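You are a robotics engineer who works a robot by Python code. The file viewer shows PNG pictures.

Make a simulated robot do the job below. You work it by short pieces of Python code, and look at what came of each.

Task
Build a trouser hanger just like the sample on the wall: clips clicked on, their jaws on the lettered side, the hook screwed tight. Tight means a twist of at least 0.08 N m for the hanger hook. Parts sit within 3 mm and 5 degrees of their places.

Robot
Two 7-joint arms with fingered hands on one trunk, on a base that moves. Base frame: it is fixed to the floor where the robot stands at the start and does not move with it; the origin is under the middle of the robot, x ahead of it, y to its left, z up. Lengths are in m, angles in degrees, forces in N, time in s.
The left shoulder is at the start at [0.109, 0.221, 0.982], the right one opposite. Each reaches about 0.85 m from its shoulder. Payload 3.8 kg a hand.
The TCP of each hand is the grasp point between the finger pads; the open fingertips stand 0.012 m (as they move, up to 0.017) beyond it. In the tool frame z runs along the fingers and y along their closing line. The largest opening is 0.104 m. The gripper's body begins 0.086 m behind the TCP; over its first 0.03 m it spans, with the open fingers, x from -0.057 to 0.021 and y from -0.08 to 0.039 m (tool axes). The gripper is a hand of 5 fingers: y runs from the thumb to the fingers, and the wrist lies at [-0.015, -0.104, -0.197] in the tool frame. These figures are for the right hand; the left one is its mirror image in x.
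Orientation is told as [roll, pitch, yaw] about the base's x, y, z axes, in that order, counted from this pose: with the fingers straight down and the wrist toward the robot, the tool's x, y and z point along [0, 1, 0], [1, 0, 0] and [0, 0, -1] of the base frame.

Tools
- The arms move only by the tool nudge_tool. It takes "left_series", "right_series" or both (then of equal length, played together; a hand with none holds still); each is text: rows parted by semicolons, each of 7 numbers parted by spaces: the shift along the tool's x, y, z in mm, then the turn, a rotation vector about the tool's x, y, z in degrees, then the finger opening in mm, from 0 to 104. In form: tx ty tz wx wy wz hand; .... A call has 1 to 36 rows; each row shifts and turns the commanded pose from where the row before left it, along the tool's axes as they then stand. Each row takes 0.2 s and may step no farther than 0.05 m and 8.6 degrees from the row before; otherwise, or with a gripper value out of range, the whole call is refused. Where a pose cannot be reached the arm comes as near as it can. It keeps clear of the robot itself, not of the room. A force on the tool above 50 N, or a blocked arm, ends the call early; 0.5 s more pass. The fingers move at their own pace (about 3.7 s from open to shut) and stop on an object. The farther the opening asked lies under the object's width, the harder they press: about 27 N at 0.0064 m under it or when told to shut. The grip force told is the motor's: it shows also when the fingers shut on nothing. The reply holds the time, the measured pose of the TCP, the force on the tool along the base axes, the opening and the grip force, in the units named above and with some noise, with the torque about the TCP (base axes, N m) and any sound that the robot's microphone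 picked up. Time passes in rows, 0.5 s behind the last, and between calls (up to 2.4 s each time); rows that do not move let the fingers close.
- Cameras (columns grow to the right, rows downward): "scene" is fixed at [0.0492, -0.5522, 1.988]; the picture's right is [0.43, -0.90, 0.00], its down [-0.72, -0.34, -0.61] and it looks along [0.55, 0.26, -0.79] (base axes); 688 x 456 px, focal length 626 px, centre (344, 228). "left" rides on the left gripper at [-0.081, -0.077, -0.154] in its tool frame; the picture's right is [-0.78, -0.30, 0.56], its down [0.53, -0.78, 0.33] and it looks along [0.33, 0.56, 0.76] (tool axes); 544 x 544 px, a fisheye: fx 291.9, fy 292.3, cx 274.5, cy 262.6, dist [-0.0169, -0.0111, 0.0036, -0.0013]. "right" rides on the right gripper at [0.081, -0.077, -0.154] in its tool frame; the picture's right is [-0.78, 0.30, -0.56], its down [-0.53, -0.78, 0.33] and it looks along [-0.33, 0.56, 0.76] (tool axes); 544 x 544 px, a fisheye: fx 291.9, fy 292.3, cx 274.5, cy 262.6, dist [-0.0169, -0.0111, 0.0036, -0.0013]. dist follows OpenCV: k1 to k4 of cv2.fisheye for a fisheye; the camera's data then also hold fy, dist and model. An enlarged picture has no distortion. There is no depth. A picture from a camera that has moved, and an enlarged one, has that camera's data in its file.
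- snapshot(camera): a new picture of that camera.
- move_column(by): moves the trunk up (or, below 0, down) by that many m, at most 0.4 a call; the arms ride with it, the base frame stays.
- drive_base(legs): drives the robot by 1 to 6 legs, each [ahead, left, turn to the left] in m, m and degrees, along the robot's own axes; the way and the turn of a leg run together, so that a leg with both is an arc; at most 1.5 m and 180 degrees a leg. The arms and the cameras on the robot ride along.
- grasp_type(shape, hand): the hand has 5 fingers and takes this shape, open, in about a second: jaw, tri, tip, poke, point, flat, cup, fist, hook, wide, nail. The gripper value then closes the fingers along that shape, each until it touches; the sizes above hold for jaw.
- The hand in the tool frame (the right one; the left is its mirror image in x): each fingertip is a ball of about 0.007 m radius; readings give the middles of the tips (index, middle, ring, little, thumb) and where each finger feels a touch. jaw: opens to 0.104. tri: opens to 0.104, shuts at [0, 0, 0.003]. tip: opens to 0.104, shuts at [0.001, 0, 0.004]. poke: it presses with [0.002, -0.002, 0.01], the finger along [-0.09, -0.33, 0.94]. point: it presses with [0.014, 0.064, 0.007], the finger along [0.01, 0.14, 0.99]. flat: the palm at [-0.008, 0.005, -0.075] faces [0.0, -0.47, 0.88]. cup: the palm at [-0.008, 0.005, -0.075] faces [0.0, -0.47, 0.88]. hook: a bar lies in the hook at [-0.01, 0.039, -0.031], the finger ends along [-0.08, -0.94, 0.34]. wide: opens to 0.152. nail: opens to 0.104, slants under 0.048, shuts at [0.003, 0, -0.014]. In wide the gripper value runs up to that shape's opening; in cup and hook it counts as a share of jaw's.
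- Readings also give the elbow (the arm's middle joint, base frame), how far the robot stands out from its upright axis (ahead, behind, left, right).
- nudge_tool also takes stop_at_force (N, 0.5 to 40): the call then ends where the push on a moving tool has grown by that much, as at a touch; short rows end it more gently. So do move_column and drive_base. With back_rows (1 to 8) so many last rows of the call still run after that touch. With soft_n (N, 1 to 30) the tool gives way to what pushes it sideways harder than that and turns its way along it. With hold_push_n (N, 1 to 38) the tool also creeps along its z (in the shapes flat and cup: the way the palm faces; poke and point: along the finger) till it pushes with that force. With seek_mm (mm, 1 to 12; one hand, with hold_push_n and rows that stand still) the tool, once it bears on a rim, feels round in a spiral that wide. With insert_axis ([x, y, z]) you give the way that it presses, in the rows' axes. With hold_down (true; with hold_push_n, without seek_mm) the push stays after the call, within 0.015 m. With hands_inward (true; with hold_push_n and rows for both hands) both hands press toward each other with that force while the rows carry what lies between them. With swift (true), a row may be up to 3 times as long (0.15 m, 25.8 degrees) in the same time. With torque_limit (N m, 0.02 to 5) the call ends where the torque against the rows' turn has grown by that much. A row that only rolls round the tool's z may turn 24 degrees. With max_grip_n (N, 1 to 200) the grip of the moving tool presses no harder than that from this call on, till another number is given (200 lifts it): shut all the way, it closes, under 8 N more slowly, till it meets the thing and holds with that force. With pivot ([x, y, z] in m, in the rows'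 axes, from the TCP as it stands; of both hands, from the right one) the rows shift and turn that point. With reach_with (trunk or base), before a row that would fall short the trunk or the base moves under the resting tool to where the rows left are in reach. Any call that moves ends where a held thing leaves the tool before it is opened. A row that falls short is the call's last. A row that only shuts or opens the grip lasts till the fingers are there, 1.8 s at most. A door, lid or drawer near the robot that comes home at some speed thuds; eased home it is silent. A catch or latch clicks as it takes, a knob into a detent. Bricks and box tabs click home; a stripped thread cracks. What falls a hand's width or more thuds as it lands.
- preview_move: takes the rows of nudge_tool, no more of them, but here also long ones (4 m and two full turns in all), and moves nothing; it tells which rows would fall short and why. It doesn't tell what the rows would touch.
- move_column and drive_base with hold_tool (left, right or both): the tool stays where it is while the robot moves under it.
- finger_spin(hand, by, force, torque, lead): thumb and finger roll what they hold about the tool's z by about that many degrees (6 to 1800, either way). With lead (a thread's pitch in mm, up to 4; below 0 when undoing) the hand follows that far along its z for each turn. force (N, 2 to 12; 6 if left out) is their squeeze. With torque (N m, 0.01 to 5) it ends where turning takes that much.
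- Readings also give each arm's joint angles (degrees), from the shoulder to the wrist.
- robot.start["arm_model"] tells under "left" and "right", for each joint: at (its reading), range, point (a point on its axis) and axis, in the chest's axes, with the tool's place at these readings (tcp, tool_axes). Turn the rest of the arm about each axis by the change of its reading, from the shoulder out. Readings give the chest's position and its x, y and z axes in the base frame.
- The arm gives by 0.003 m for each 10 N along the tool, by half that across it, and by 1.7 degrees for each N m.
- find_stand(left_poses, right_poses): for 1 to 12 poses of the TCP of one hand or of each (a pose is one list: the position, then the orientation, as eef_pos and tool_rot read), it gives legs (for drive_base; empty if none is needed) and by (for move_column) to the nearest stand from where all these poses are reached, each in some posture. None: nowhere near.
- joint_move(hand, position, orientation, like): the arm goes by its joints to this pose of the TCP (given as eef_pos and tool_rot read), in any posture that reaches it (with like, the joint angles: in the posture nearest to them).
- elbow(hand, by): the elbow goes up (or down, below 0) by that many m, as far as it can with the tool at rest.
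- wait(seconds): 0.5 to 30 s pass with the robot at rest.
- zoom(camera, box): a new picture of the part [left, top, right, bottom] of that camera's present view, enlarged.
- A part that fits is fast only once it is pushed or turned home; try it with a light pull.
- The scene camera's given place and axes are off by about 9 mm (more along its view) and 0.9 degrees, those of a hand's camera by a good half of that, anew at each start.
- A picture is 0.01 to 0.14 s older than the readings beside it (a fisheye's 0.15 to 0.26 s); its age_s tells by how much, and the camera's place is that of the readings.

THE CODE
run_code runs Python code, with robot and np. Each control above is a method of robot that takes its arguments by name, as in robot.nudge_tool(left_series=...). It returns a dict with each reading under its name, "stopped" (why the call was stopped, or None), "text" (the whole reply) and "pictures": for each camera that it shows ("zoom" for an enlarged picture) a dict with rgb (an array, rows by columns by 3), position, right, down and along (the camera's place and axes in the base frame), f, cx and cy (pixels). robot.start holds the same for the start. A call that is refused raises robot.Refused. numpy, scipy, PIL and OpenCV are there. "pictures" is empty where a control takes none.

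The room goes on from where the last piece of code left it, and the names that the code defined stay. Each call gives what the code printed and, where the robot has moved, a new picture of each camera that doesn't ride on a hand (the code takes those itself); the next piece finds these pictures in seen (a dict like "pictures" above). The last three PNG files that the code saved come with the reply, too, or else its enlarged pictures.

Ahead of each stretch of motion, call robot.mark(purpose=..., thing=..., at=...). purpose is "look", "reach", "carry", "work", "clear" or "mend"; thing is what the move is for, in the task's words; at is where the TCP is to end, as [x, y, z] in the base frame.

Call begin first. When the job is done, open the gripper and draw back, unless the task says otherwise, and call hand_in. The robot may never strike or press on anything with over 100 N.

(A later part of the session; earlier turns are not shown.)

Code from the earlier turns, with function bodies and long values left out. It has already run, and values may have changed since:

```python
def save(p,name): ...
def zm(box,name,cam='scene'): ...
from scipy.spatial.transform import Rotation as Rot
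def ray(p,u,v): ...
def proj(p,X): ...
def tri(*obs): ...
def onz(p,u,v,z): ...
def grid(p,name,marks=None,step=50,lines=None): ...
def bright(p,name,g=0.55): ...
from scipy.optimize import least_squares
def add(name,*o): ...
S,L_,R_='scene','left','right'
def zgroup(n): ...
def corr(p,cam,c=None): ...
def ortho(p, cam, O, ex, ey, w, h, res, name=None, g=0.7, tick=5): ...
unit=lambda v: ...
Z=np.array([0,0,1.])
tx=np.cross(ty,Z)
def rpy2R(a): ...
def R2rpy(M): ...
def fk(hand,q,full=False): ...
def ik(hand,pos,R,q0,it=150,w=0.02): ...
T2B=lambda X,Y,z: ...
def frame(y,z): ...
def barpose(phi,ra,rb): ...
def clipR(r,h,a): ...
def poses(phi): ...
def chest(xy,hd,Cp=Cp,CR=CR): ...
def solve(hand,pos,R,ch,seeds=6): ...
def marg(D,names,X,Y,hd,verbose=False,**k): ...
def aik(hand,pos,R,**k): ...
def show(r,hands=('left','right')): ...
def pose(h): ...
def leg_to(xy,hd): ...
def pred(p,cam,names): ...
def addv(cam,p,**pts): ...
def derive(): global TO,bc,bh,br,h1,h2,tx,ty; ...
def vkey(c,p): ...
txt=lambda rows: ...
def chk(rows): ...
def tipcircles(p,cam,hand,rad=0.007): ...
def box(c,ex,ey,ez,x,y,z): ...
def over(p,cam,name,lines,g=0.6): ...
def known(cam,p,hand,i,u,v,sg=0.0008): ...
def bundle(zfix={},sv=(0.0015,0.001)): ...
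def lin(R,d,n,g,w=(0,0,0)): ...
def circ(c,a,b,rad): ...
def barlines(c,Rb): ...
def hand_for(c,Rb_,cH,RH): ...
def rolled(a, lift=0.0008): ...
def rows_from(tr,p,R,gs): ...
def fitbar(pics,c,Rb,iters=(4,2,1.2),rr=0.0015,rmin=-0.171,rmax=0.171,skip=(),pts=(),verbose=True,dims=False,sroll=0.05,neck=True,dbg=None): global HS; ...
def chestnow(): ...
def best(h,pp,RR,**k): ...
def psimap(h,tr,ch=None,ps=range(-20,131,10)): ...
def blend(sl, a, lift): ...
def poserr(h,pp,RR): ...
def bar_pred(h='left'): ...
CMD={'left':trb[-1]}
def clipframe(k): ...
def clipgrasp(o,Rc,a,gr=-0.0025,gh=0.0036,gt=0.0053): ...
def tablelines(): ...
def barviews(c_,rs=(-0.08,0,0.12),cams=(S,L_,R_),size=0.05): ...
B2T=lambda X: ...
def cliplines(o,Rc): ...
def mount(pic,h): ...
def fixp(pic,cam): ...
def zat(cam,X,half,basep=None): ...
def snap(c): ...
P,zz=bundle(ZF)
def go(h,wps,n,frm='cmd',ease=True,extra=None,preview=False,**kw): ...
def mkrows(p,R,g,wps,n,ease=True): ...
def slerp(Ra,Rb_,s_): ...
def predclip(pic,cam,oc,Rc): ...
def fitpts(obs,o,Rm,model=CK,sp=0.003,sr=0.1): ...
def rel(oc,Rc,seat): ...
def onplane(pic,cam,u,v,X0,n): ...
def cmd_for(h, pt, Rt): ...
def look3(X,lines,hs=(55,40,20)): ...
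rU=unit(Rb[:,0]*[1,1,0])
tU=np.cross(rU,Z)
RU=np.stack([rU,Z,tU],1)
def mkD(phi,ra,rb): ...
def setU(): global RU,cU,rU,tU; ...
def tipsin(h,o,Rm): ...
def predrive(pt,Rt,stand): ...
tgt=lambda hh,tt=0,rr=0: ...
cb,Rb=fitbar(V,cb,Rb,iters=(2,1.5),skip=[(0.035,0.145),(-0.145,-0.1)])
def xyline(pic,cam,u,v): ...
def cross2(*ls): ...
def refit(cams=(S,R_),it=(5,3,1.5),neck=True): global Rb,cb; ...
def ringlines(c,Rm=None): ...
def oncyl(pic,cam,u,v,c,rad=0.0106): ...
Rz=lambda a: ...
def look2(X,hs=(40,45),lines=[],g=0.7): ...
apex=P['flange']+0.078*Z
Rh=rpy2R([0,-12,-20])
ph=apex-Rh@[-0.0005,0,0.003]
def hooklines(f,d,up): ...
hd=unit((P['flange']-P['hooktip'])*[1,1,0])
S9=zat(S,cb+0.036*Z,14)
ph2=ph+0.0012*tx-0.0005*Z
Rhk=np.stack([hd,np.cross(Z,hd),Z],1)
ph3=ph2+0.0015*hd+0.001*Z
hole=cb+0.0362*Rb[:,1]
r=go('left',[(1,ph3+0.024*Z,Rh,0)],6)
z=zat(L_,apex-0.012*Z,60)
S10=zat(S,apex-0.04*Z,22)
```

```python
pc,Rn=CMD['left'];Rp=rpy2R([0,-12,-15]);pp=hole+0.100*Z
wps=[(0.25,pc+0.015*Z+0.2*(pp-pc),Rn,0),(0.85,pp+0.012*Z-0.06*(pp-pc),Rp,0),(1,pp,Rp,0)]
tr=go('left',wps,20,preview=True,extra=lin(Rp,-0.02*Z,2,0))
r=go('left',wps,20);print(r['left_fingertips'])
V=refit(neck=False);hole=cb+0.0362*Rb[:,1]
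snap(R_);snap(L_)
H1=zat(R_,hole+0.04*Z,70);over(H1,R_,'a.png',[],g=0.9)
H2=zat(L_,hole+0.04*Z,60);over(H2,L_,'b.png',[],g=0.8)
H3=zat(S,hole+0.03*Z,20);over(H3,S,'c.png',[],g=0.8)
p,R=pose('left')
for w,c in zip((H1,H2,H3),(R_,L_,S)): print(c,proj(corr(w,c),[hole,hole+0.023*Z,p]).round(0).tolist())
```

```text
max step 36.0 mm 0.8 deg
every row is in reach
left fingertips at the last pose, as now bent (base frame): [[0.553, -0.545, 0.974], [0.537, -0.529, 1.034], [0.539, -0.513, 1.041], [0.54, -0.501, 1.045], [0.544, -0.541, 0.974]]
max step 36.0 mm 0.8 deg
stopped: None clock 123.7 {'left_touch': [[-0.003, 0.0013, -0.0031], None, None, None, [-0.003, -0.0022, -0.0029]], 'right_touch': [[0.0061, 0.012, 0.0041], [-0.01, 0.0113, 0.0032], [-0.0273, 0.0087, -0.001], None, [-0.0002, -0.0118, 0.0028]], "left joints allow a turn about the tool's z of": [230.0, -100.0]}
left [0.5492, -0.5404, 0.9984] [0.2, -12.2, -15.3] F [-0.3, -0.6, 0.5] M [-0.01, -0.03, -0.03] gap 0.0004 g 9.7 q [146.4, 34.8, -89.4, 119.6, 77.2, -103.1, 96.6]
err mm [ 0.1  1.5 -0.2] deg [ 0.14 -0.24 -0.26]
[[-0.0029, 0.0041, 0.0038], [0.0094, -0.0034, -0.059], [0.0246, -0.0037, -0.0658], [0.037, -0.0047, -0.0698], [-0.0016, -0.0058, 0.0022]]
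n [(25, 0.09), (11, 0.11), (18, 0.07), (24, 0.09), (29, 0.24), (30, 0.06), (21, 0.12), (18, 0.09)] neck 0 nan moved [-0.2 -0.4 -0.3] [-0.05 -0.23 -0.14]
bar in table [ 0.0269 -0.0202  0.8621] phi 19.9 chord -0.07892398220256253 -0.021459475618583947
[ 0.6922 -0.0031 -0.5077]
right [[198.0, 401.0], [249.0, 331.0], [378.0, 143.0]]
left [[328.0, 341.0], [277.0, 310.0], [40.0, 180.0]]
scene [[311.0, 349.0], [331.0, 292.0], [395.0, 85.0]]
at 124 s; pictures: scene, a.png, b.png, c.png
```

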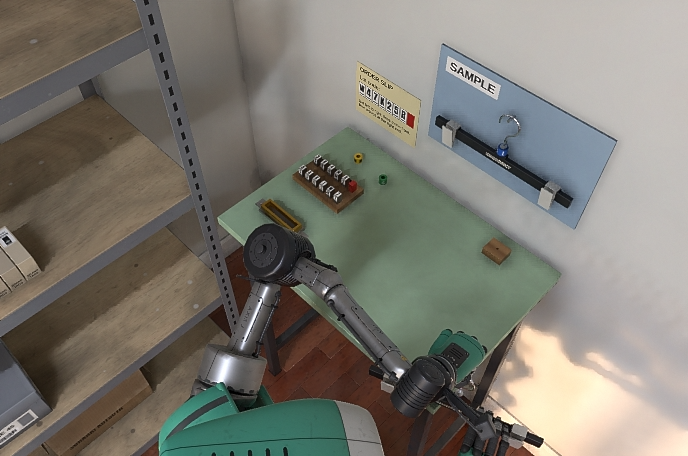

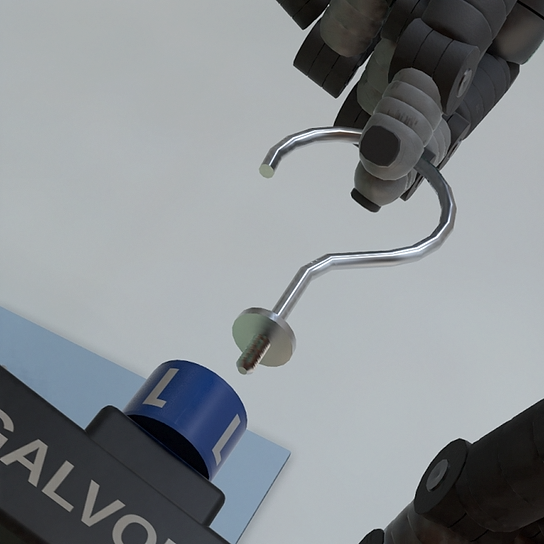

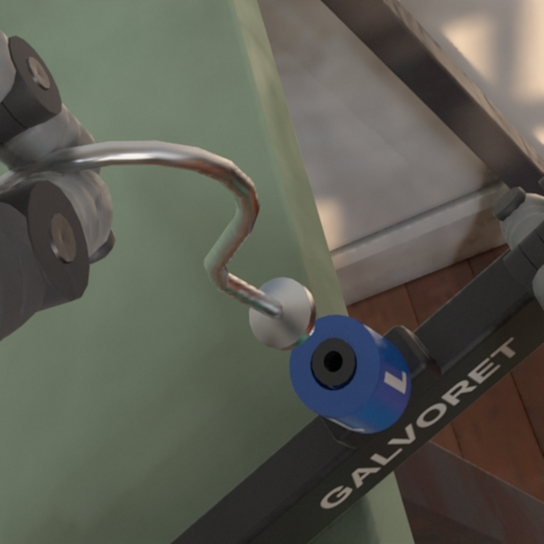

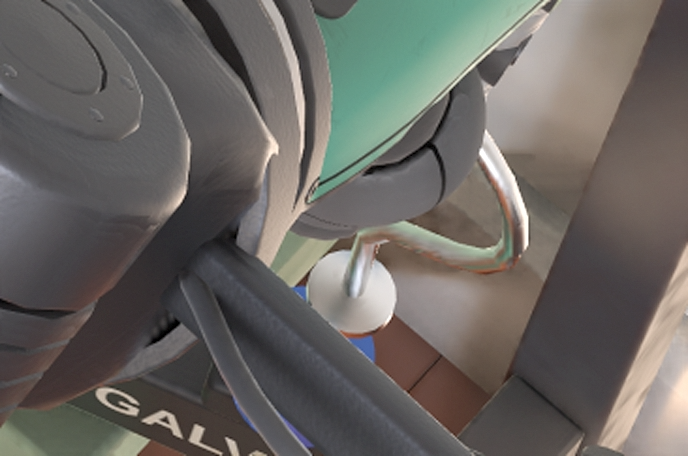

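```python
HK={'tip':(0,0,-11),'fb':(0,0,-2),'ft':(0,0,0),'bend':(0,0,21.5),'end':(-22.2,0,49.5),'apex':(0,0,78)}
def shiftpic(pic,cam,X,u,v):
    q=dict(pic);o,d=ray(corr(pic,cam),u,v);q['position']=pic['position']+(X-(o+d*((X-o)@d)));print('shift',((q['position']-pic['position'])*1000).round(1));return q
holeS=onz(corr(S9,S),339,299,hole[2]);print('hole scene vs fit',(holeS-hole)*1000)
H2s=shiftpic(H2,L_,hole,333,361)
print('ft',[(RU.T@(X-hole)*1000,e) for X,e in[tri((corr(H1,R_),267,333),(corr(H3,S),352,291)),tri((corr(H1,R_),267,333),(corr(H2s,L_),281,313))]])
ob=[(R_,H1,dict(tip=(243,371),fb=(263,339),end=(267,171),bend=(308,269))),(L_,H2s,dict(ft=(281,313),bend=(217,272))),(S,H3,dict(ft=(352,291),bend=(367,238)))]
f0,Rk0=fitpts(ob,hole+0.023*Z,Rz(-130),model=HK,sp=0.02,sr=0.5)
print('tip',RU.T@(f0-0.011*Rk0[:,2]-hole)*1000,'axis',np.degrees(RU.T@Rk0[:,2]),'yaw',np.degrees(np.arctan2(Rk0[1,0],Rk0[0,0])),'apex in hand',R.T@(f0+.078*Rk0[:,2]-p)*1000)
over(H1,R_,'a.png',hooklines(f0,Rk0[:,0],Rk0[:,2])+ringlines(hole-0.008*Z)+tipcircles(H1,R_,'left'),g=0.9)
z=zat(R_,hole+0.012*Z,28);over(z,R_,'b.png',[],g=0.9);H4=z
z=zat(R_,p,28);over(z,R_,'c.png',[],g=0.7)
```

```text
hole scene vs fit [ 0.621  -0.0249  0.    ]
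shift [ 3.4 -1.9  1.3]
ft [(array([ 3.1405, 25.9235, -0.1988]), [0.2, 0.2]), (array([ 3.2015, 26.6936, -0.9565]), [0.2, 0.2])]
res mm [1.1 0.2 0.1 0.8 0.3 2.5 1.1 1.3] moved [1.8 2.9 3.8] [ 2.  -0.8 13.4]
tip [ 3.5875 15.7961 -1.2475] axis [-1.7699 57.2559  1.1981] yaw -116.61073875213538 apex in hand [-2.2076  1.1904 -4.4366]
at 124 s; pictures: a.png, b.png, c.png
```

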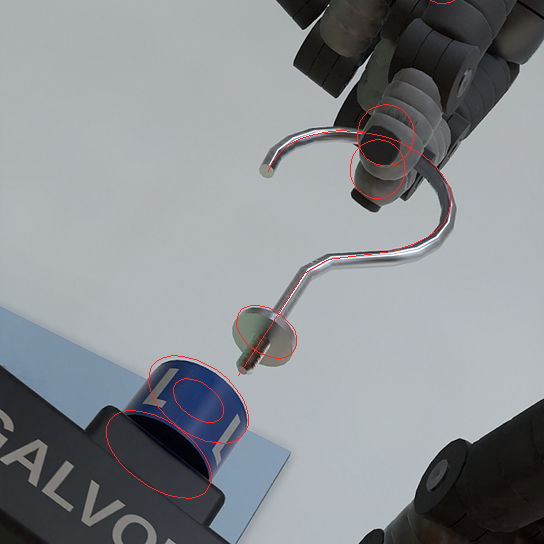

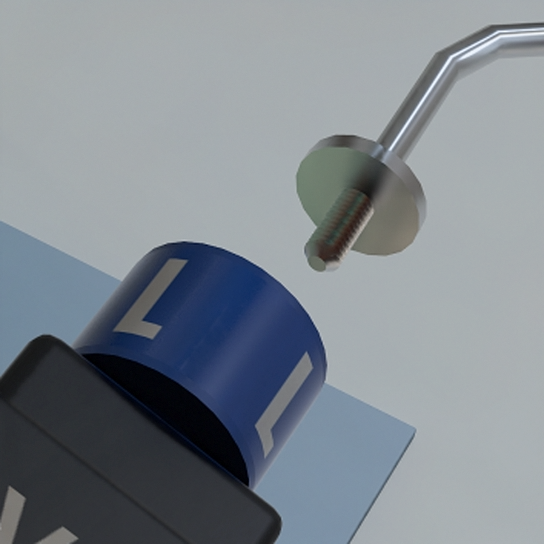

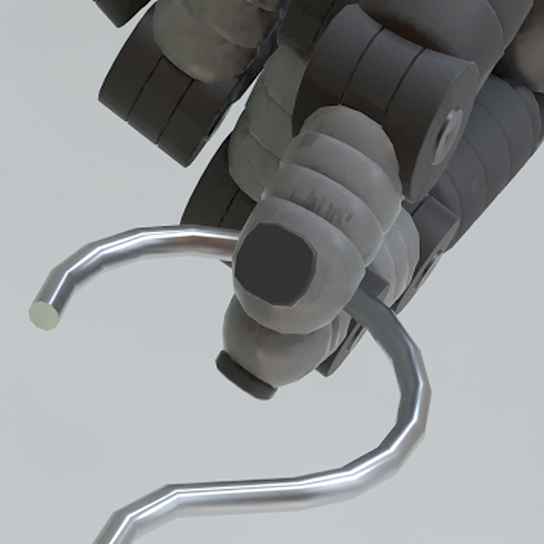

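```python
pc,Rn=CMD['left']
r=go('left',[(1,pc+RU@[-0.0037,-0.011,0.0005],Rn,0)],4)
def lookhook(hs=(28,35,14),dz=0.008):
    W=look3(hole+dz*Z,[],hs=hs)
    for w,c in zip(W,(R_,L_,S)): print(c,proj(corr(w,c),[hole,hole+0.01*Z,hole+0.001*rU,hole+0.001*tU]).round(1).tolist())
    return W
W=lookhook()
```

```text
max step 3.5 mm 0.0 deg
stopped: None clock 124.8 {'left_touch': [[-0.0038, 0.0015, -0.0022], None, None, None, [-0.0029, -0.0011, -0.0027]], 'right_touch': [[0.0061, 0.0113, 0.0043], [-0.0105, 0.0112, 0.0026], [-0.0271, 0.0085, -0.0007], None, [-0.0006, -0.0116, 0.0029]], "left joints allow a turn about the tool's z of": [240.0, -100.0]}
left [0.5483, -0.5379, 0.9862] [0.2, -12.2, -15.3] F [-1.1, 0.1, 0.0] M [0.01, 0.01, 0.01] gap 0.0004 g 10.0 q [145.4, 35.6, -89.9, 121.8, 76.4, -102.9, 98.0]
err mm [-0.3  0.3 -1.4] deg [ 0.14 -0.24 -0.26]
right [[249.7, 298.4], [296.4, 233.5], [257.9, 305.0], [254.1, 293.7]]
left [[263.1, 351.1], [223.8, 327.1], [269.1, 345.8], [267.5, 357.5]]
scene [[321.0, 319.6], [333.4, 284.8], [329.3, 323.1], [318.2, 327.2]]
at 125 s; pictures: scene, a.png, b.png, c.png
```

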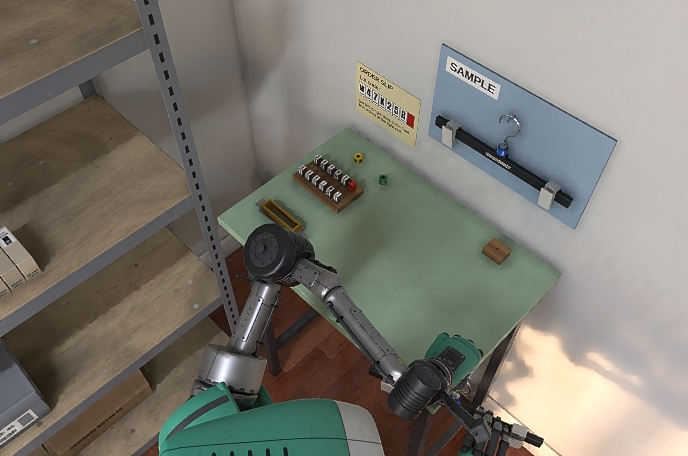

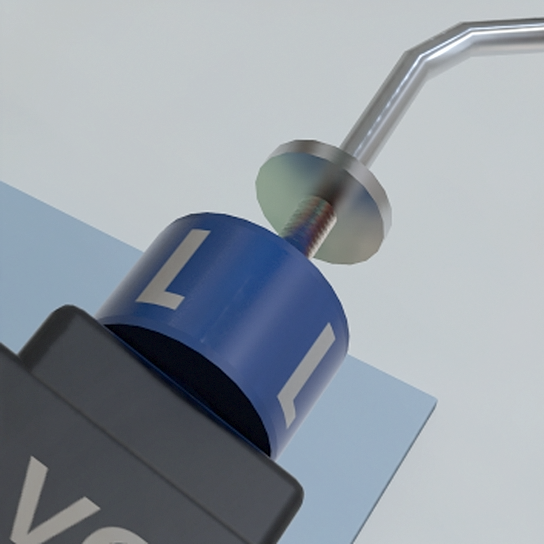

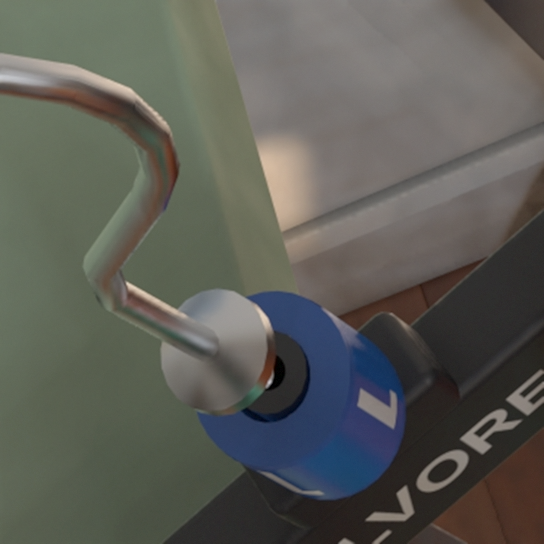

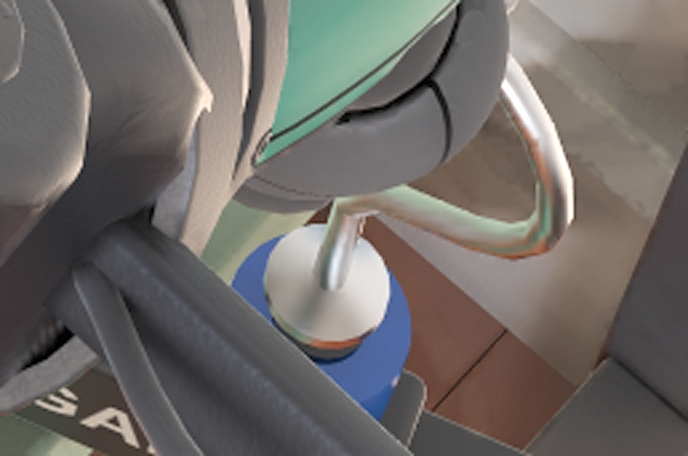

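```python
W=lookhook(hs=(22,24,12))
```

```text
right [[247.4, 296.1], [294.1, 231.2], [255.6, 302.7], [251.8, 291.4]]
left [[271.9, 364.3], [230.9, 339.3], [278.2, 358.8], [276.5, 371.0]]
scene [[321.0, 319.6], [333.4, 284.8], [329.3, 323.1], [318.2, 327.2]]
at 125 s; pictures: a.png, b.png, c.png
```

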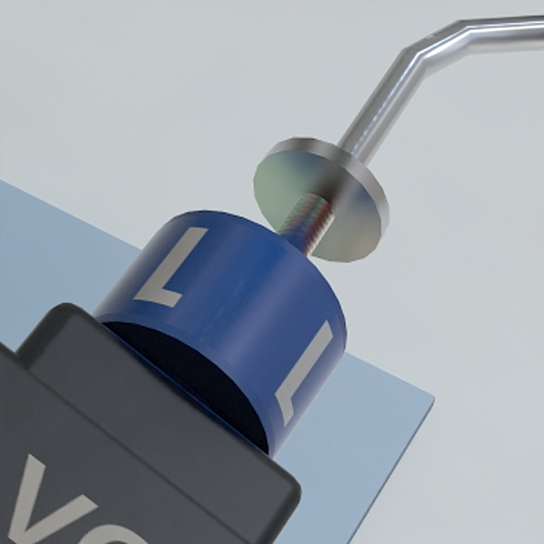

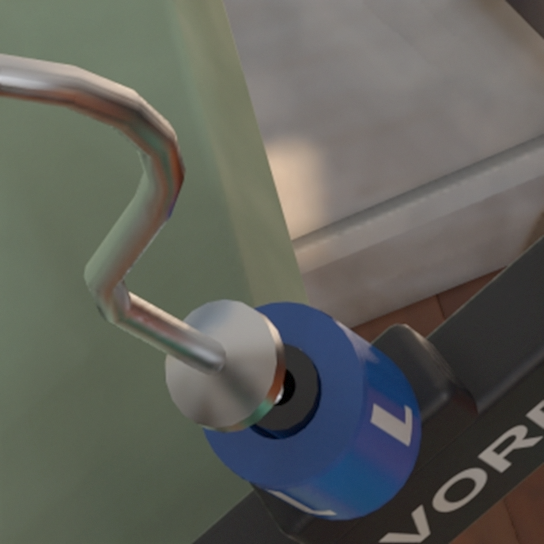

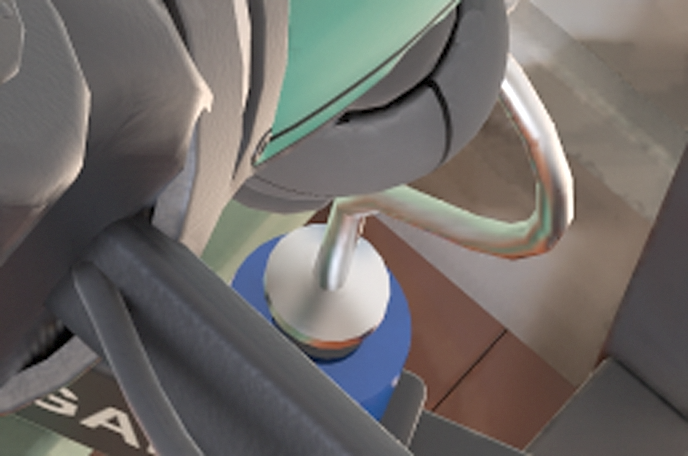

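```python
pc,Rn=CMD['left'];p_before=pose('left')[0]
r=go('left',[(0.35,pc+RU@[0.0002,-0.0008,-0.0015],Rn,0),(1,pc+RU@[0.0003,-0.0072,-0.0015],Rn,0)],6,ease=False)
print(RU.T@(pose('left')[0]-p_before)*1000)
W=lookhook(hs=(22,24,12))
```

```text
max step 2.3 mm 0.0 deg
stopped: None clock 126.3 {'left_touch': [[-0.003, 0.0008, -0.0016], None, None, None, [-0.0015, -0.0019, -0.0028]], 'right_touch': [[0.0066, 0.0118, 0.0044], [-0.0101, 0.0104, 0.0032], [-0.0268, 0.0085, -0.0008], None, [-0.0002, -0.0124, 0.0028]], "left joints allow a turn about the tool's z of": [240.0, -100.0]}
left [0.5506, -0.5379, 0.9777] [0.2, -12.2, -15.3] F [-0.2, 0.2, 0.6] M [-0.03, 0.0, 0.02] gap 0.0 g 10.2 q [144.7, 35.9, -90.4, 122.3, 75.5, -102.5, 98.4]
err mm [ 0.5  0.6 -2.7] deg [ 0.14 -0.24 -0.26]
[ 0.011 -8.5   -2.3  ]
right [[247.3, 296.1], [294.0, 231.2], [255.5, 302.7], [251.6, 291.4]]
left [[272.3, 359.8], [229.3, 333.9], [278.8, 354.0], [277.0, 366.7]]
scene [[321.0, 319.6], [333.4, 284.8], [329.3, 323.1], [318.2, 327.2]]
at 126 s; pictures: scene, a.png, b.png, c.png
```

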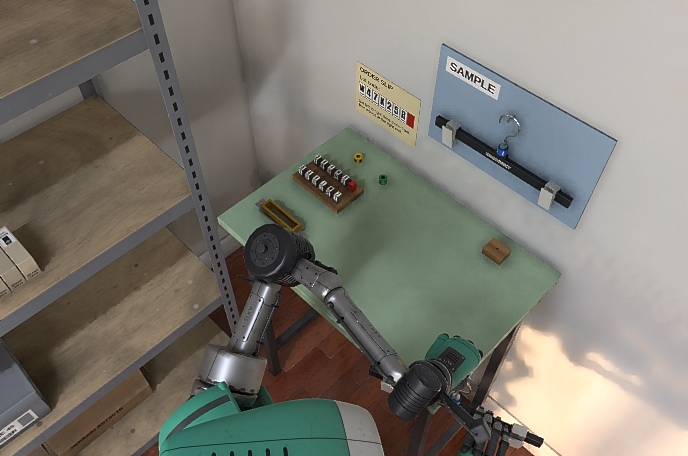

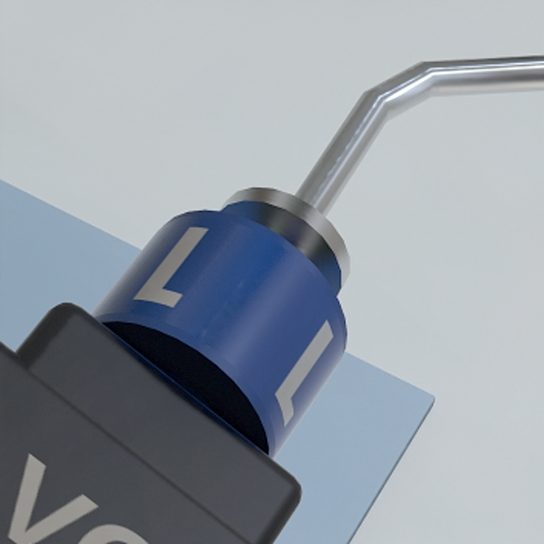

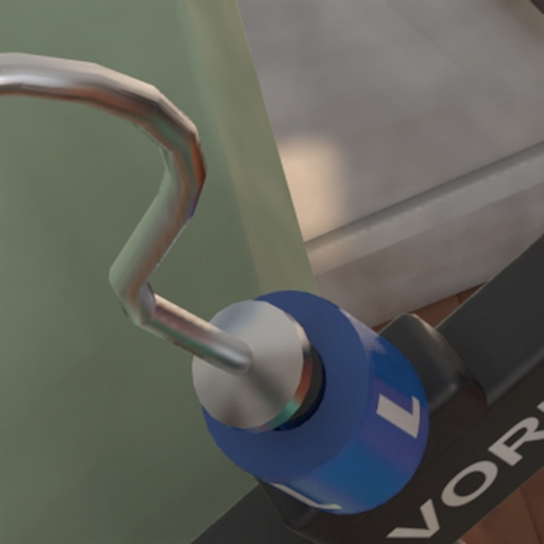

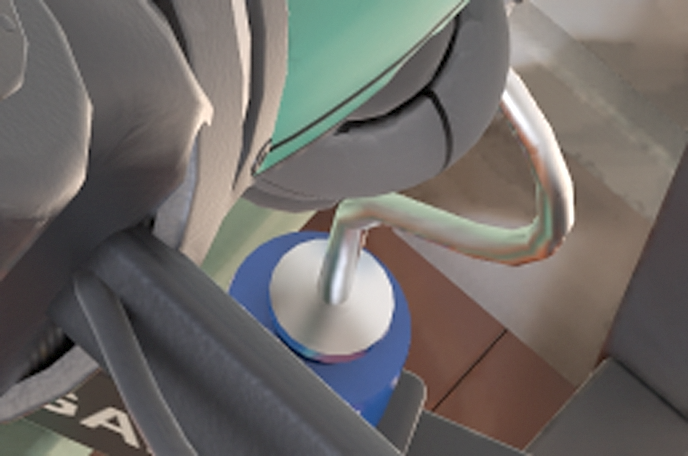

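```python
pc,Rn=CMD['left']
r=go('left',[(1,pc+RU@[0.001,-0.004,0],Rn,0)],3,ease=False)
print(RU.T@(pose('left')[0]-p_before)*1000)
W=lookhook(hs=(22,24,12))
H1=zat(R_,hole+0.04*Z,66);over(H1,R_,'c.png',[[hole,hole+0.09*Rb[:,1]]],g=0.9)
```

```text
max step 1.4 mm 0.0 deg
stopped: None clock 127.4 {'left_touch': [[-0.0031, 0.0022, -0.0047], None, None, None, [-0.003, -0.002, -0.0047]], 'right_touch': [[0.0061, 0.0137, 0.0039], [-0.0103, 0.0108, 0.0027], [-0.0269, 0.0087, 0.0003], None, [-0.0003, -0.0118, 0.003]], "left joints allow a turn about the tool's z of": [240.0, -100.0]}
left [0.551, -0.54, 0.9761] [0.2, -12.2, -15.3] F [0.4, -1.3, -1.2] M [0.02, -0.05, 0.0] gap 0.0 g 10.2 q [144.3, 35.7, -90.7, 122.4, 75.0, -102.3, 98.8]
err mm [ 0.9 -0.5 -0.3] deg [ 0.14 -0.24 -0.26]
[  2.1128 -10.1     -2.69  ]
right [[247.6, 295.6], [294.4, 230.6], [255.8, 302.2], [252.0, 290.9]]
left [[273.3, 362.7], [229.6, 337.0], [279.8, 356.9], [278.0, 369.6]]
scene [[321.0, 319.6], [333.4, 284.8], [329.3, 323.1], [318.2, 327.2]]
at 127 s; pictures: scene, a.png, b.png, c.png
```

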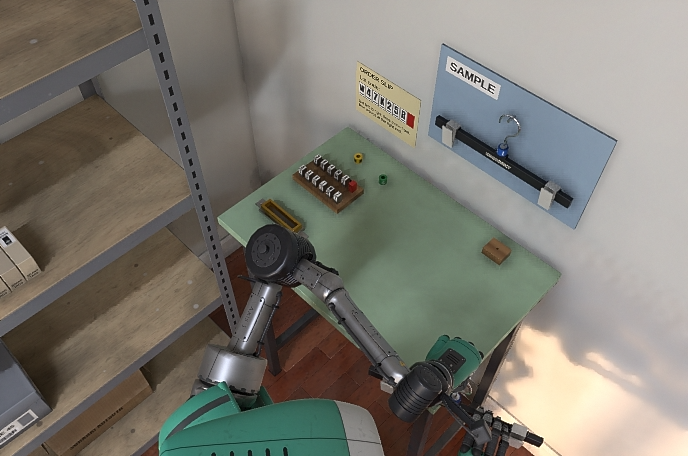

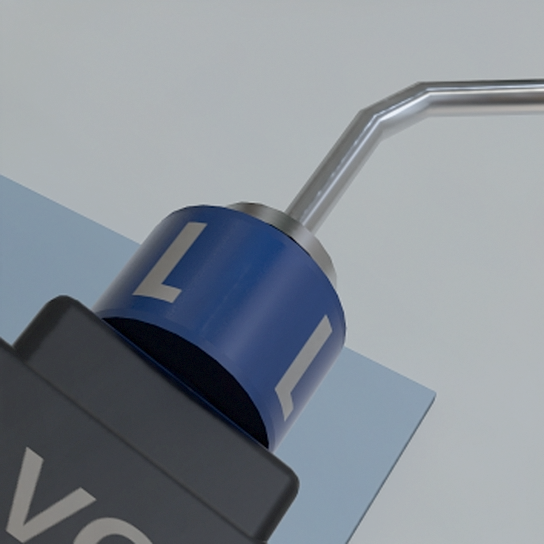

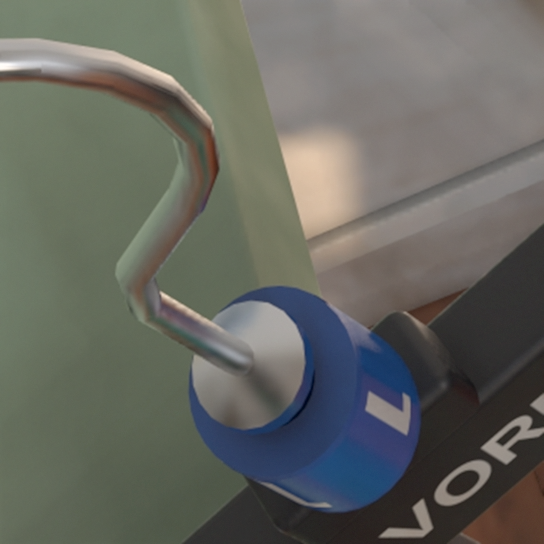

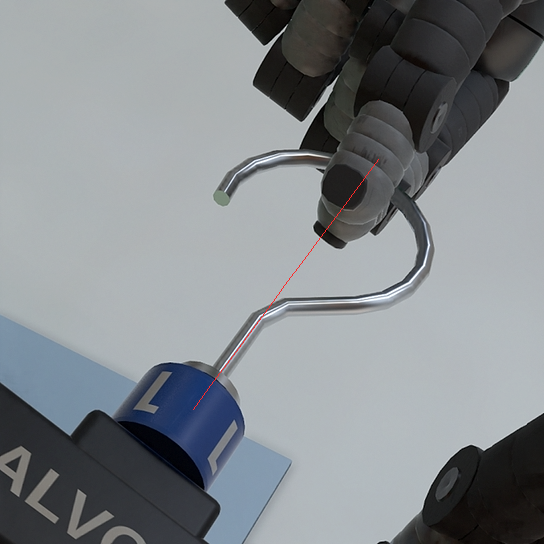

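```python
def turnpath(p0,R0_,piv,ang,dz,n,ax=Z,ease=0.5):
    u=np.arange(1,n+1)/n;u=(1-ease)*u+ease*(3*u*u-2*u**3);tr=[]
    for x in u:
        Q=Rot.from_rotvec(ax*np.radians(ang*x)).as_matrix();tr.append((piv+Q@(p0-piv)+dz*x*ax,Q@R0_))
    return tr
pc,Rn=CMD['left'];piv=pc+Rn@[-0.0015,0,-0.0047]
tr=turnpath(pc,Rn,piv,-140,0.0,22);rows=rows_from(tr,pc,Rn,0);print(chk(rows))
t_=robot.preview_move(left_series=txt(rows))['text'];print(t_)
assert t_.startswith('every')
robot.mark(purpose='work',thing='hanger hook',at=tr[-1][0].round(4).tolist())
r=show(robot.nudge_tool(left_series=txt(rows),torque_limit=0.14));CMD['left']=tr[-1] if not r['stopped'] else pose('left');poserr('left',*tr[-1])
def lookbig():
    snap(R_);snap(L_)
    a=zat(R_,hole+0.04*Z,66);over(a,R_,'a.png',[[hole,hole+0.09*Rb[:,1]]],g=0.9)
    b=zat(L_,hole+0.05*Z,70);over(b,L_,'b.png',[],g=0.9)
    c=zat(R_,hole+0.008*Z,22);over(c,R_,'c.png',[],g=0.8);return a,b,c
W=lookbig()
```

```text
max step 0.2 mm 7.9 deg
every row is in reach
left fingertips at the last pose, as now bent (base frame): [[0.546, -0.54, 0.973], [0.567, -0.544, 1.033], [0.576, -0.557, 1.04], [0.583, -0.567, 1.043], [0.553, -0.538, 0.973]]
stopped: None clock 132.2 {'left_touch': [[-0.0032, 0.0015, -0.005], None, None, None, [-0.0005, -0.0026, -0.0046]], 'right_touch': [[0.0065, 0.0134, 0.0039], [-0.0096, 0.0112, 0.0032], [-0.0273, 0.0097, 0.0008], None, [-0.0005, -0.0121, 0.0021]], "left joints allow a turn about the tool's z of": [40.0, -250.0]}
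left [0.5486, -0.5415, 0.9745] [0.0, -12.0, -155.0] F [0.2, -1.4, -3.6] M [0.01, 0.05, 0.01] gap 0.0 g 10.2 q [116.5, 37.1, -71.1, 80.8, 139.0, -95.7, -64.4]
right [0.5502, -0.5992, 0.8625] [-80.7, -84.3, 81.7] F [0.3, 1.6, 3.3] M [0.07, -0.02, 0.01] gap 0.0179 g 20.0 q [87.2, 45.0, -106.2, 118.4, -85.2, -68.5, 129.3]
err mm [ 0.1  0.9 -1.9] deg [-0.  0. -0.]
at 132 s; pictures: scene, a.png, b.png, c.png
```

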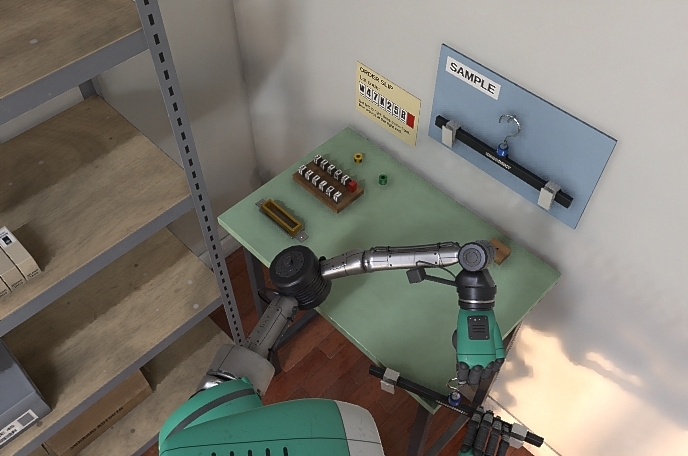

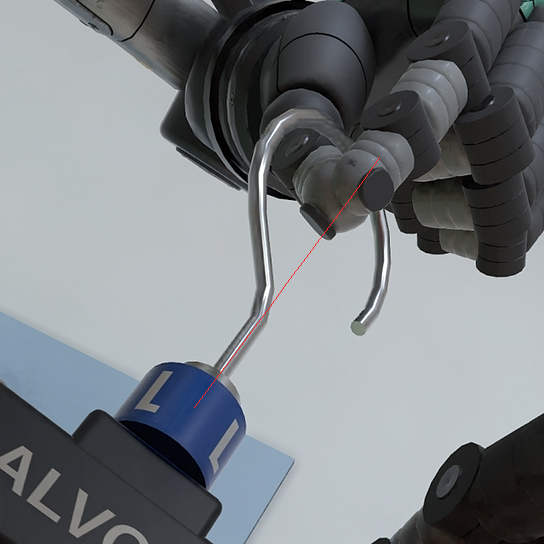

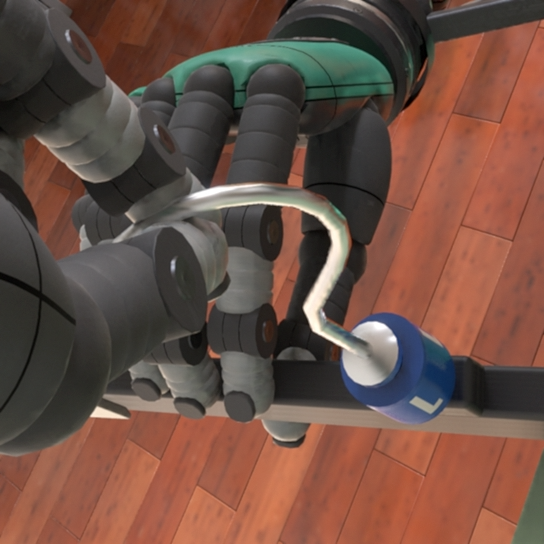

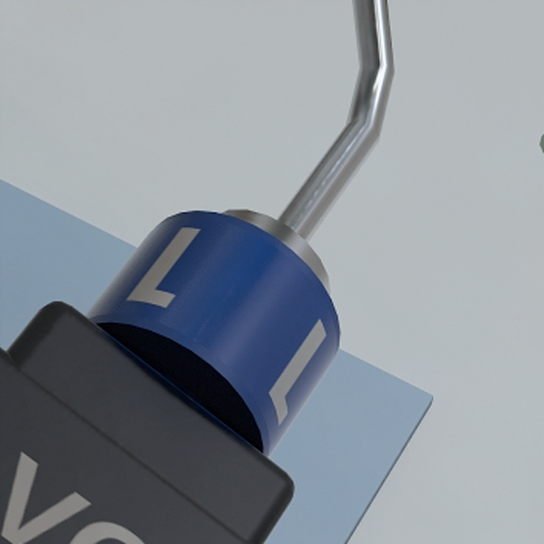

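```python
pc,Rn=CMD['left'];print(piv,hole+0.083*Rb[:,1])
AX=piv.copy();AX[1]+=0.0003
zg=AX[2]-0.0052   # TCP height for the pinch
YAW0=10
R10=rpy2R([0,0,YAW0]);pg=np.r_[AX[:2],zg];pu=pg+0.019*Z
Rm=rpy2R([0,0,-155])
rows=np.vstack([lin(Rn,[0,0,0],1,16),mkrows(pc,Rn,16,[(1,pu,Rm,16)],3)[0]])
def rollrows(total,n,g,ease=0.5):
    u=np.arange(n+1)/n;u=(1-ease)*u+ease*(3*u*u-2*u**3);return np.array([[0,0,0,0,0,a,g] for a in np.diff(u)*total])
rows=np.vstack([rows,rollrows(-165,9,16),lin(R10,-0.019*Z,2,16)]);print(np.abs(rows[:,5]).max())
t_=robot.preview_move(left_series=txt(np.vstack([rows,rollrows(180,9,0)])))['text'];print(t_)
assert t_.startswith('every')
r=show(robot.nudge_tool(left_series=txt(rows)));CMD['left']=(pg,R10);poserr('left',pg,R10)
W=lookbig()
```

```text
[ 0.5487 -0.5406  0.981 ] [ 0.5484 -0.5425  0.9812]
22.86008230452676
every row is in reach
left fingertips at the last pose, as now bent (base frame): [[0.547, -0.537, 0.972], [0.554, -0.548, 1.034], [0.558, -0.564, 1.041], [0.561, -0.576, 1.045], [0.554, -0.538, 0.973]]
stopped: None clock 136.7 {'right_touch': [[0.0069, 0.0129, 0.0037], [-0.0102, 0.0112, 0.0024], [-0.027, 0.009, -0.001], None, [0.0003, -0.0119, 0.0037]], "left joints allow a turn about the tool's z of": [220.0, -90.0]}
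left [0.5497, -0.5388, 0.9763] [0.4, -0.3, 9.8] F [-0.9, -0.8, -0.2] M [0.01, -0.03, 0.0] gap 0.0146 g 0.0 q [152.6, 26.3, -100.4, 106.7, 95.2, -106.5, 114.8]
right [0.5503, -0.5992, 0.862] [-80.0, -84.5, 80.9] F [-1.0, -0.4, 0.9] M [0.11, -0.02, -0.01] gap 0.0179 g 19.8 q [87.2, 45.0, -106.2, 118.4, -85.2, -68.5, 129.4]
err mm [1.  1.5 0.5] deg [ 0.45 -0.23 -0.2 ]
at 137 s; pictures: scene, a.png, b.png, c.png
```

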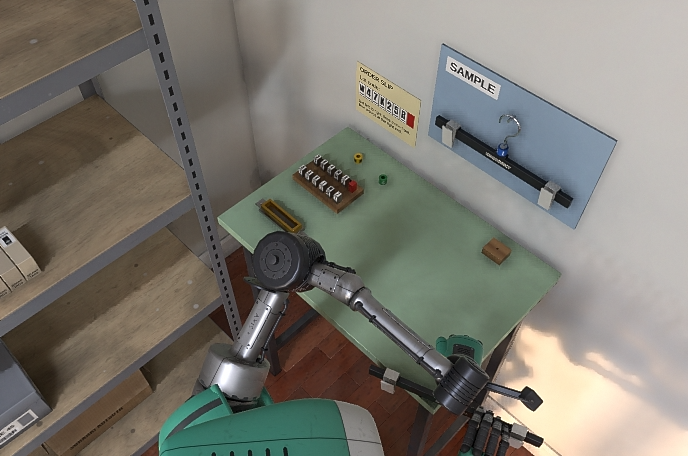

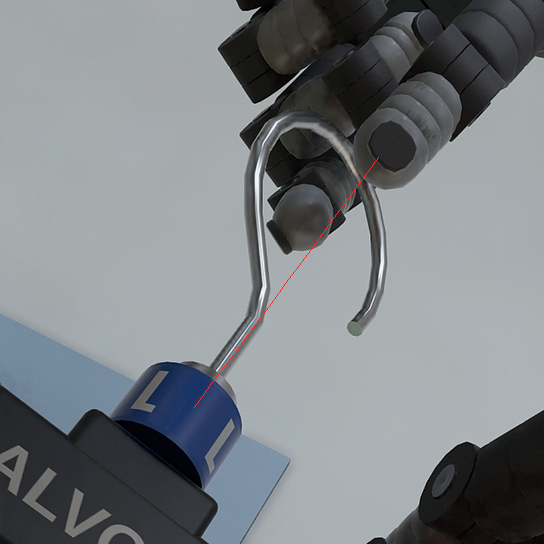

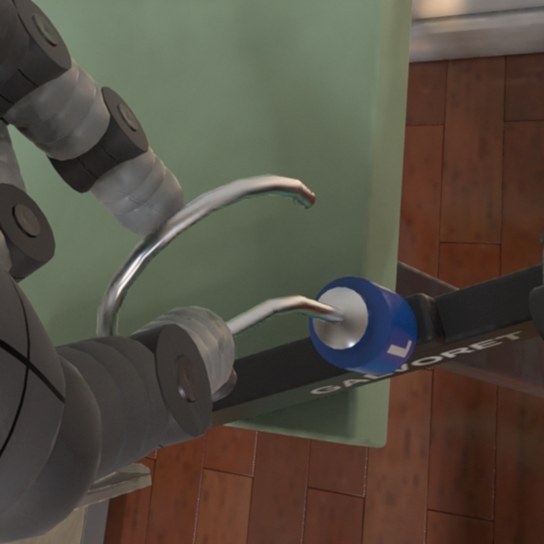

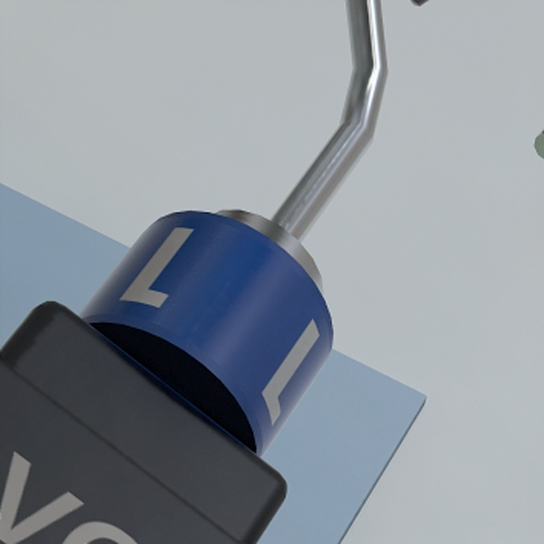

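```python
def hookyaw(pic,u,v,hf=0.0055):
    def f(x):
        d=Rot.from_rotvec(Rb[:,1]*x[0]).apply(-Rb[:,2]);return np.r_[proj(corr(pic,R_),hole+(x[1]+0.0495)*Rb[:,1]-0.0222*d)[0]-[u,v],(x[1]-hf)/0.001]
    so=min((least_squares(f,[a,hf]) for a in(0,2,4)),key=lambda s:s.cost);return round((np.degrees(so.x[0])+90+180)%360-180,1),round(so.x[1]*1000,1),round(so.cost,1)
print('normal yaw now',hookyaw(W[0],355,328),'before',hookyaw(H1,222,198))
def stroke(ang=180,n=15,lim=0.11):
    pc,Rn=CMD['left']
    rows=np.vstack([lin(Rn,[0,0,0],1,0),rollrows(ang,n,0)])
    r=show(robot.nudge_tool(left_series=txt(rows),torque_limit=lim))
    CMD['left']=(pc,Rn@Rz(ang)) if not r['stopped'] else pose('left');poserr('left',pc,Rn@Rz(ang));print(r['left_fingertips']);return r
r=stroke()
W=lookbig()
```

```text
normal yaw now (np.float64(-148.9), np.float64(5.4), np.float64(0.0)) before (np.float64(-19.6), np.float64(4.8), np.float64(0.4))
stopped: None clock 140.8 {'left_touch': [[-0.0025, 0.0026, -0.002], None, None, None, [-0.0008, -0.0011, -0.0023]], 'right_touch': [[0.0066, 0.0131, 0.0042], [-0.0105, 0.0107, 0.0037], [-0.0277, 0.0097, -0.0003], None, [0.0, -0.0116, 0.0026]], "left joints allow a turn about the tool's z of": [40.0, -270.0]}
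left [0.5495, -0.5402, 0.9755] [0.0, 0.3, -170.3] F [0.5, -2.1, -0.2] M [-0.01, -0.03, -0.04] gap 0.0001 g 9.5 q [122.3, 29.5, -74.9, 76.1, 134.3, -106.7, -74.4]
right [0.55, -0.599, 0.8632] [-80.7, -84.5, 81.8] F [0.0, 2.2, 2.9] M [0.07, -0.03, -0.02] gap 0.0179 g 20.3 q [87.3, 45.0, -106.1, 118.6, -85.2, -68.4, 129.2]
err mm [ 0.8  0.1 -0.3] deg [ 0.05 -0.3  -0.3 ]
[[-0.0022, 0.0044, 0.004], [0.008, -0.0017, -0.0592], [0.0252, -0.0054, -0.065], [0.0366, -0.0048, -0.0708], [-0.0002, -0.0042, 0.0029]]
at 141 s; pictures: scene, a.png, b.png, c.png
```

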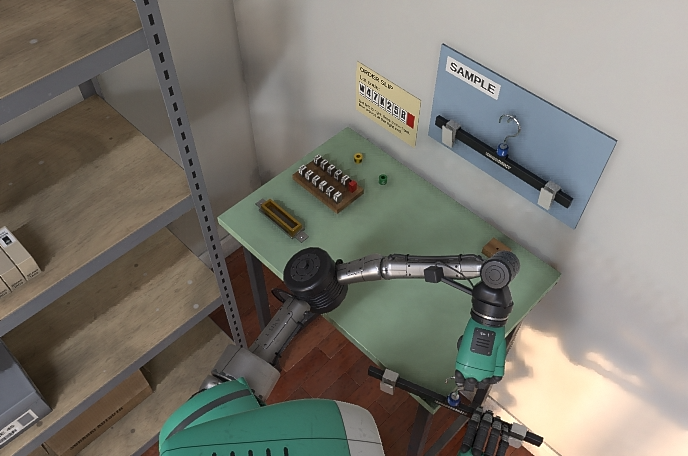

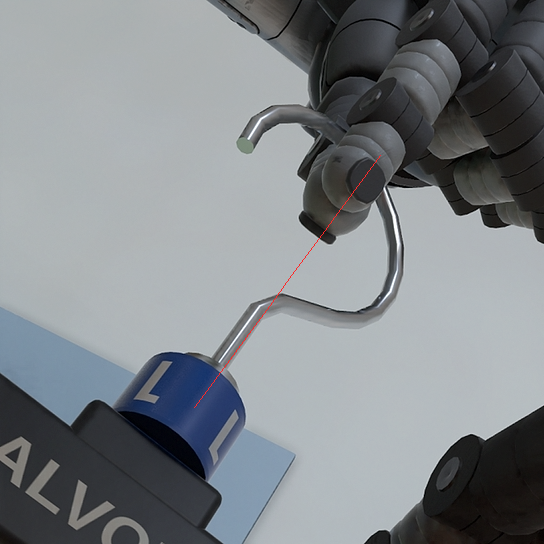

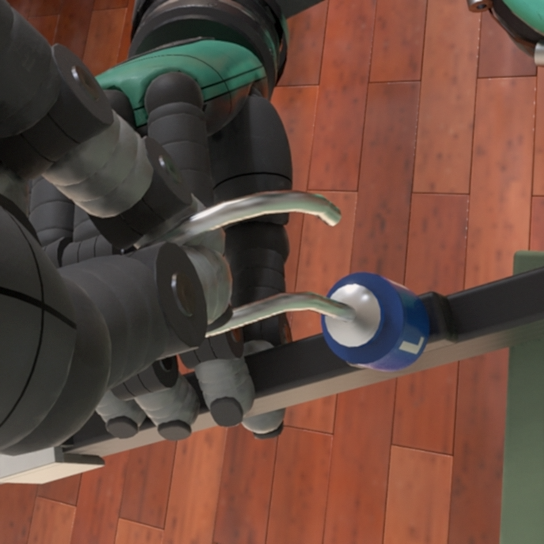

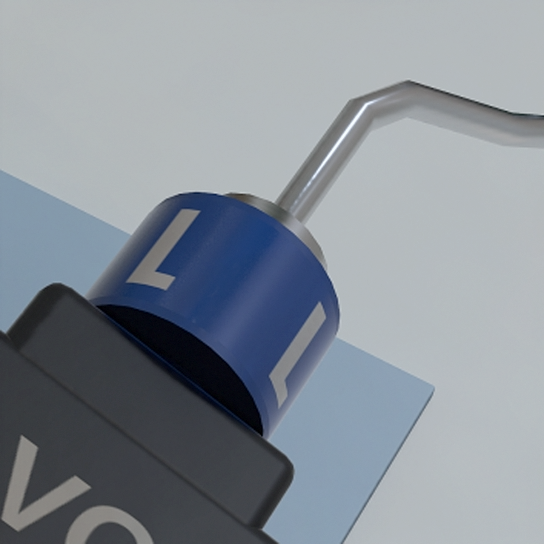

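```python
print(hookyaw(W[0],245,146,0.007))
def back(z,yaw=10,g=16,dxy=(0,0),lift=0.019):
    pc,Rn=CMD['left'];AX[:2]+=dxy;pg=np.r_[AX[:2],z];y0=R2rpy(Rn)[2];y0=y0-360 if y0>60 else y0
    Rm=rpy2R([0,0,y0]);Rt=rpy2R([0,0,yaw]);n=max(2,int(np.ceil(abs(yaw-y0)/18.5)))
    rows=np.vstack([lin(Rn,[0,0,0],1,g),mkrows(pc,Rn,g,[(1,pg+lift*Z,Rm,g)],2)[0],rollrows(y0-yaw,n,g),lin(Rt,-lift*Z,2,g)])
    r=show(robot.nudge_tool(left_series=txt(rows)),['left']);CMD['left']=(pg,Rt);poserr('left',pg,Rt);return r
zg-=0.003
r=back(zg,dxy=(0,-0.0012));assert not r['stopped'] and not r.get('left_touch')
r=stroke()
W=lookbig()
```

```text
(np.float64(7.1), np.float64(8.7), np.float64(25.6))
stopped: None clock 145.1 {'right_touch': [[0.0072, 0.0134, 0.0037], [-0.0099, 0.0112, 0.0025], [-0.0257, 0.0084, -0.0004], None, [0.0006, -0.012, 0.0031]], "left joints allow a turn about the tool's z of": [220.0, -90.0]}
left [0.5499, -0.5421, 0.9704] [0.5, -0.3, 10.0] F [1.3, 0.0, 1.3] M [-0.01, 0.01, -0.03] gap 0.0159 g 0.2 q [152.2, 25.9, -100.8, 106.6, 95.0, -106.1, 115.3]
err mm [ 1.2 -0.6 -2.4] deg [ 0.54 -0.21  0.  ]
stopped: None clock 149.4 {'right_touch': [[0.0052, 0.0132, 0.0037], [-0.0098, 0.0111, 0.0033], [-0.0265, 0.0087, 0.0], None, [0.0001, -0.0124, 0.003]], "left joints allow a turn about the tool's z of": [40.0, -270.0]}
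left [0.5499, -0.542, 0.9703] [-0.3, 0.0, -170.1] F [0.0, -1.8, 0.1] M [0.0, 0.01, 0.02] gap 0.0003 g 9.7 q [122.5, 29.5, -75.6, 76.1, 134.6, -106.4, -74.5]
right [0.549, -0.5974, 0.8619] [-80.5, -84.4, 81.7] F [-0.4, 1.9, 1.6] M [0.04, -0.02, 0.01] gap 0.0178 g 19.4 q [87.4, 45.1, -106.1, 118.6, -85.2, -68.3, 129.2]
err mm [ 1.2 -0.5 -2.5] deg [ 0.3   0.05 -0.1 ]
[[-0.0029, 0.0036, 0.0034], [0.0082, -0.0031, -0.0592], [0.0248, -0.0036, -0.0654], [0.0367, -0.0051, -0.0698], [0.0003, -0.0054, 0.0029]]
at 149 s; pictures: scene, a.png, b.png, c.png
```

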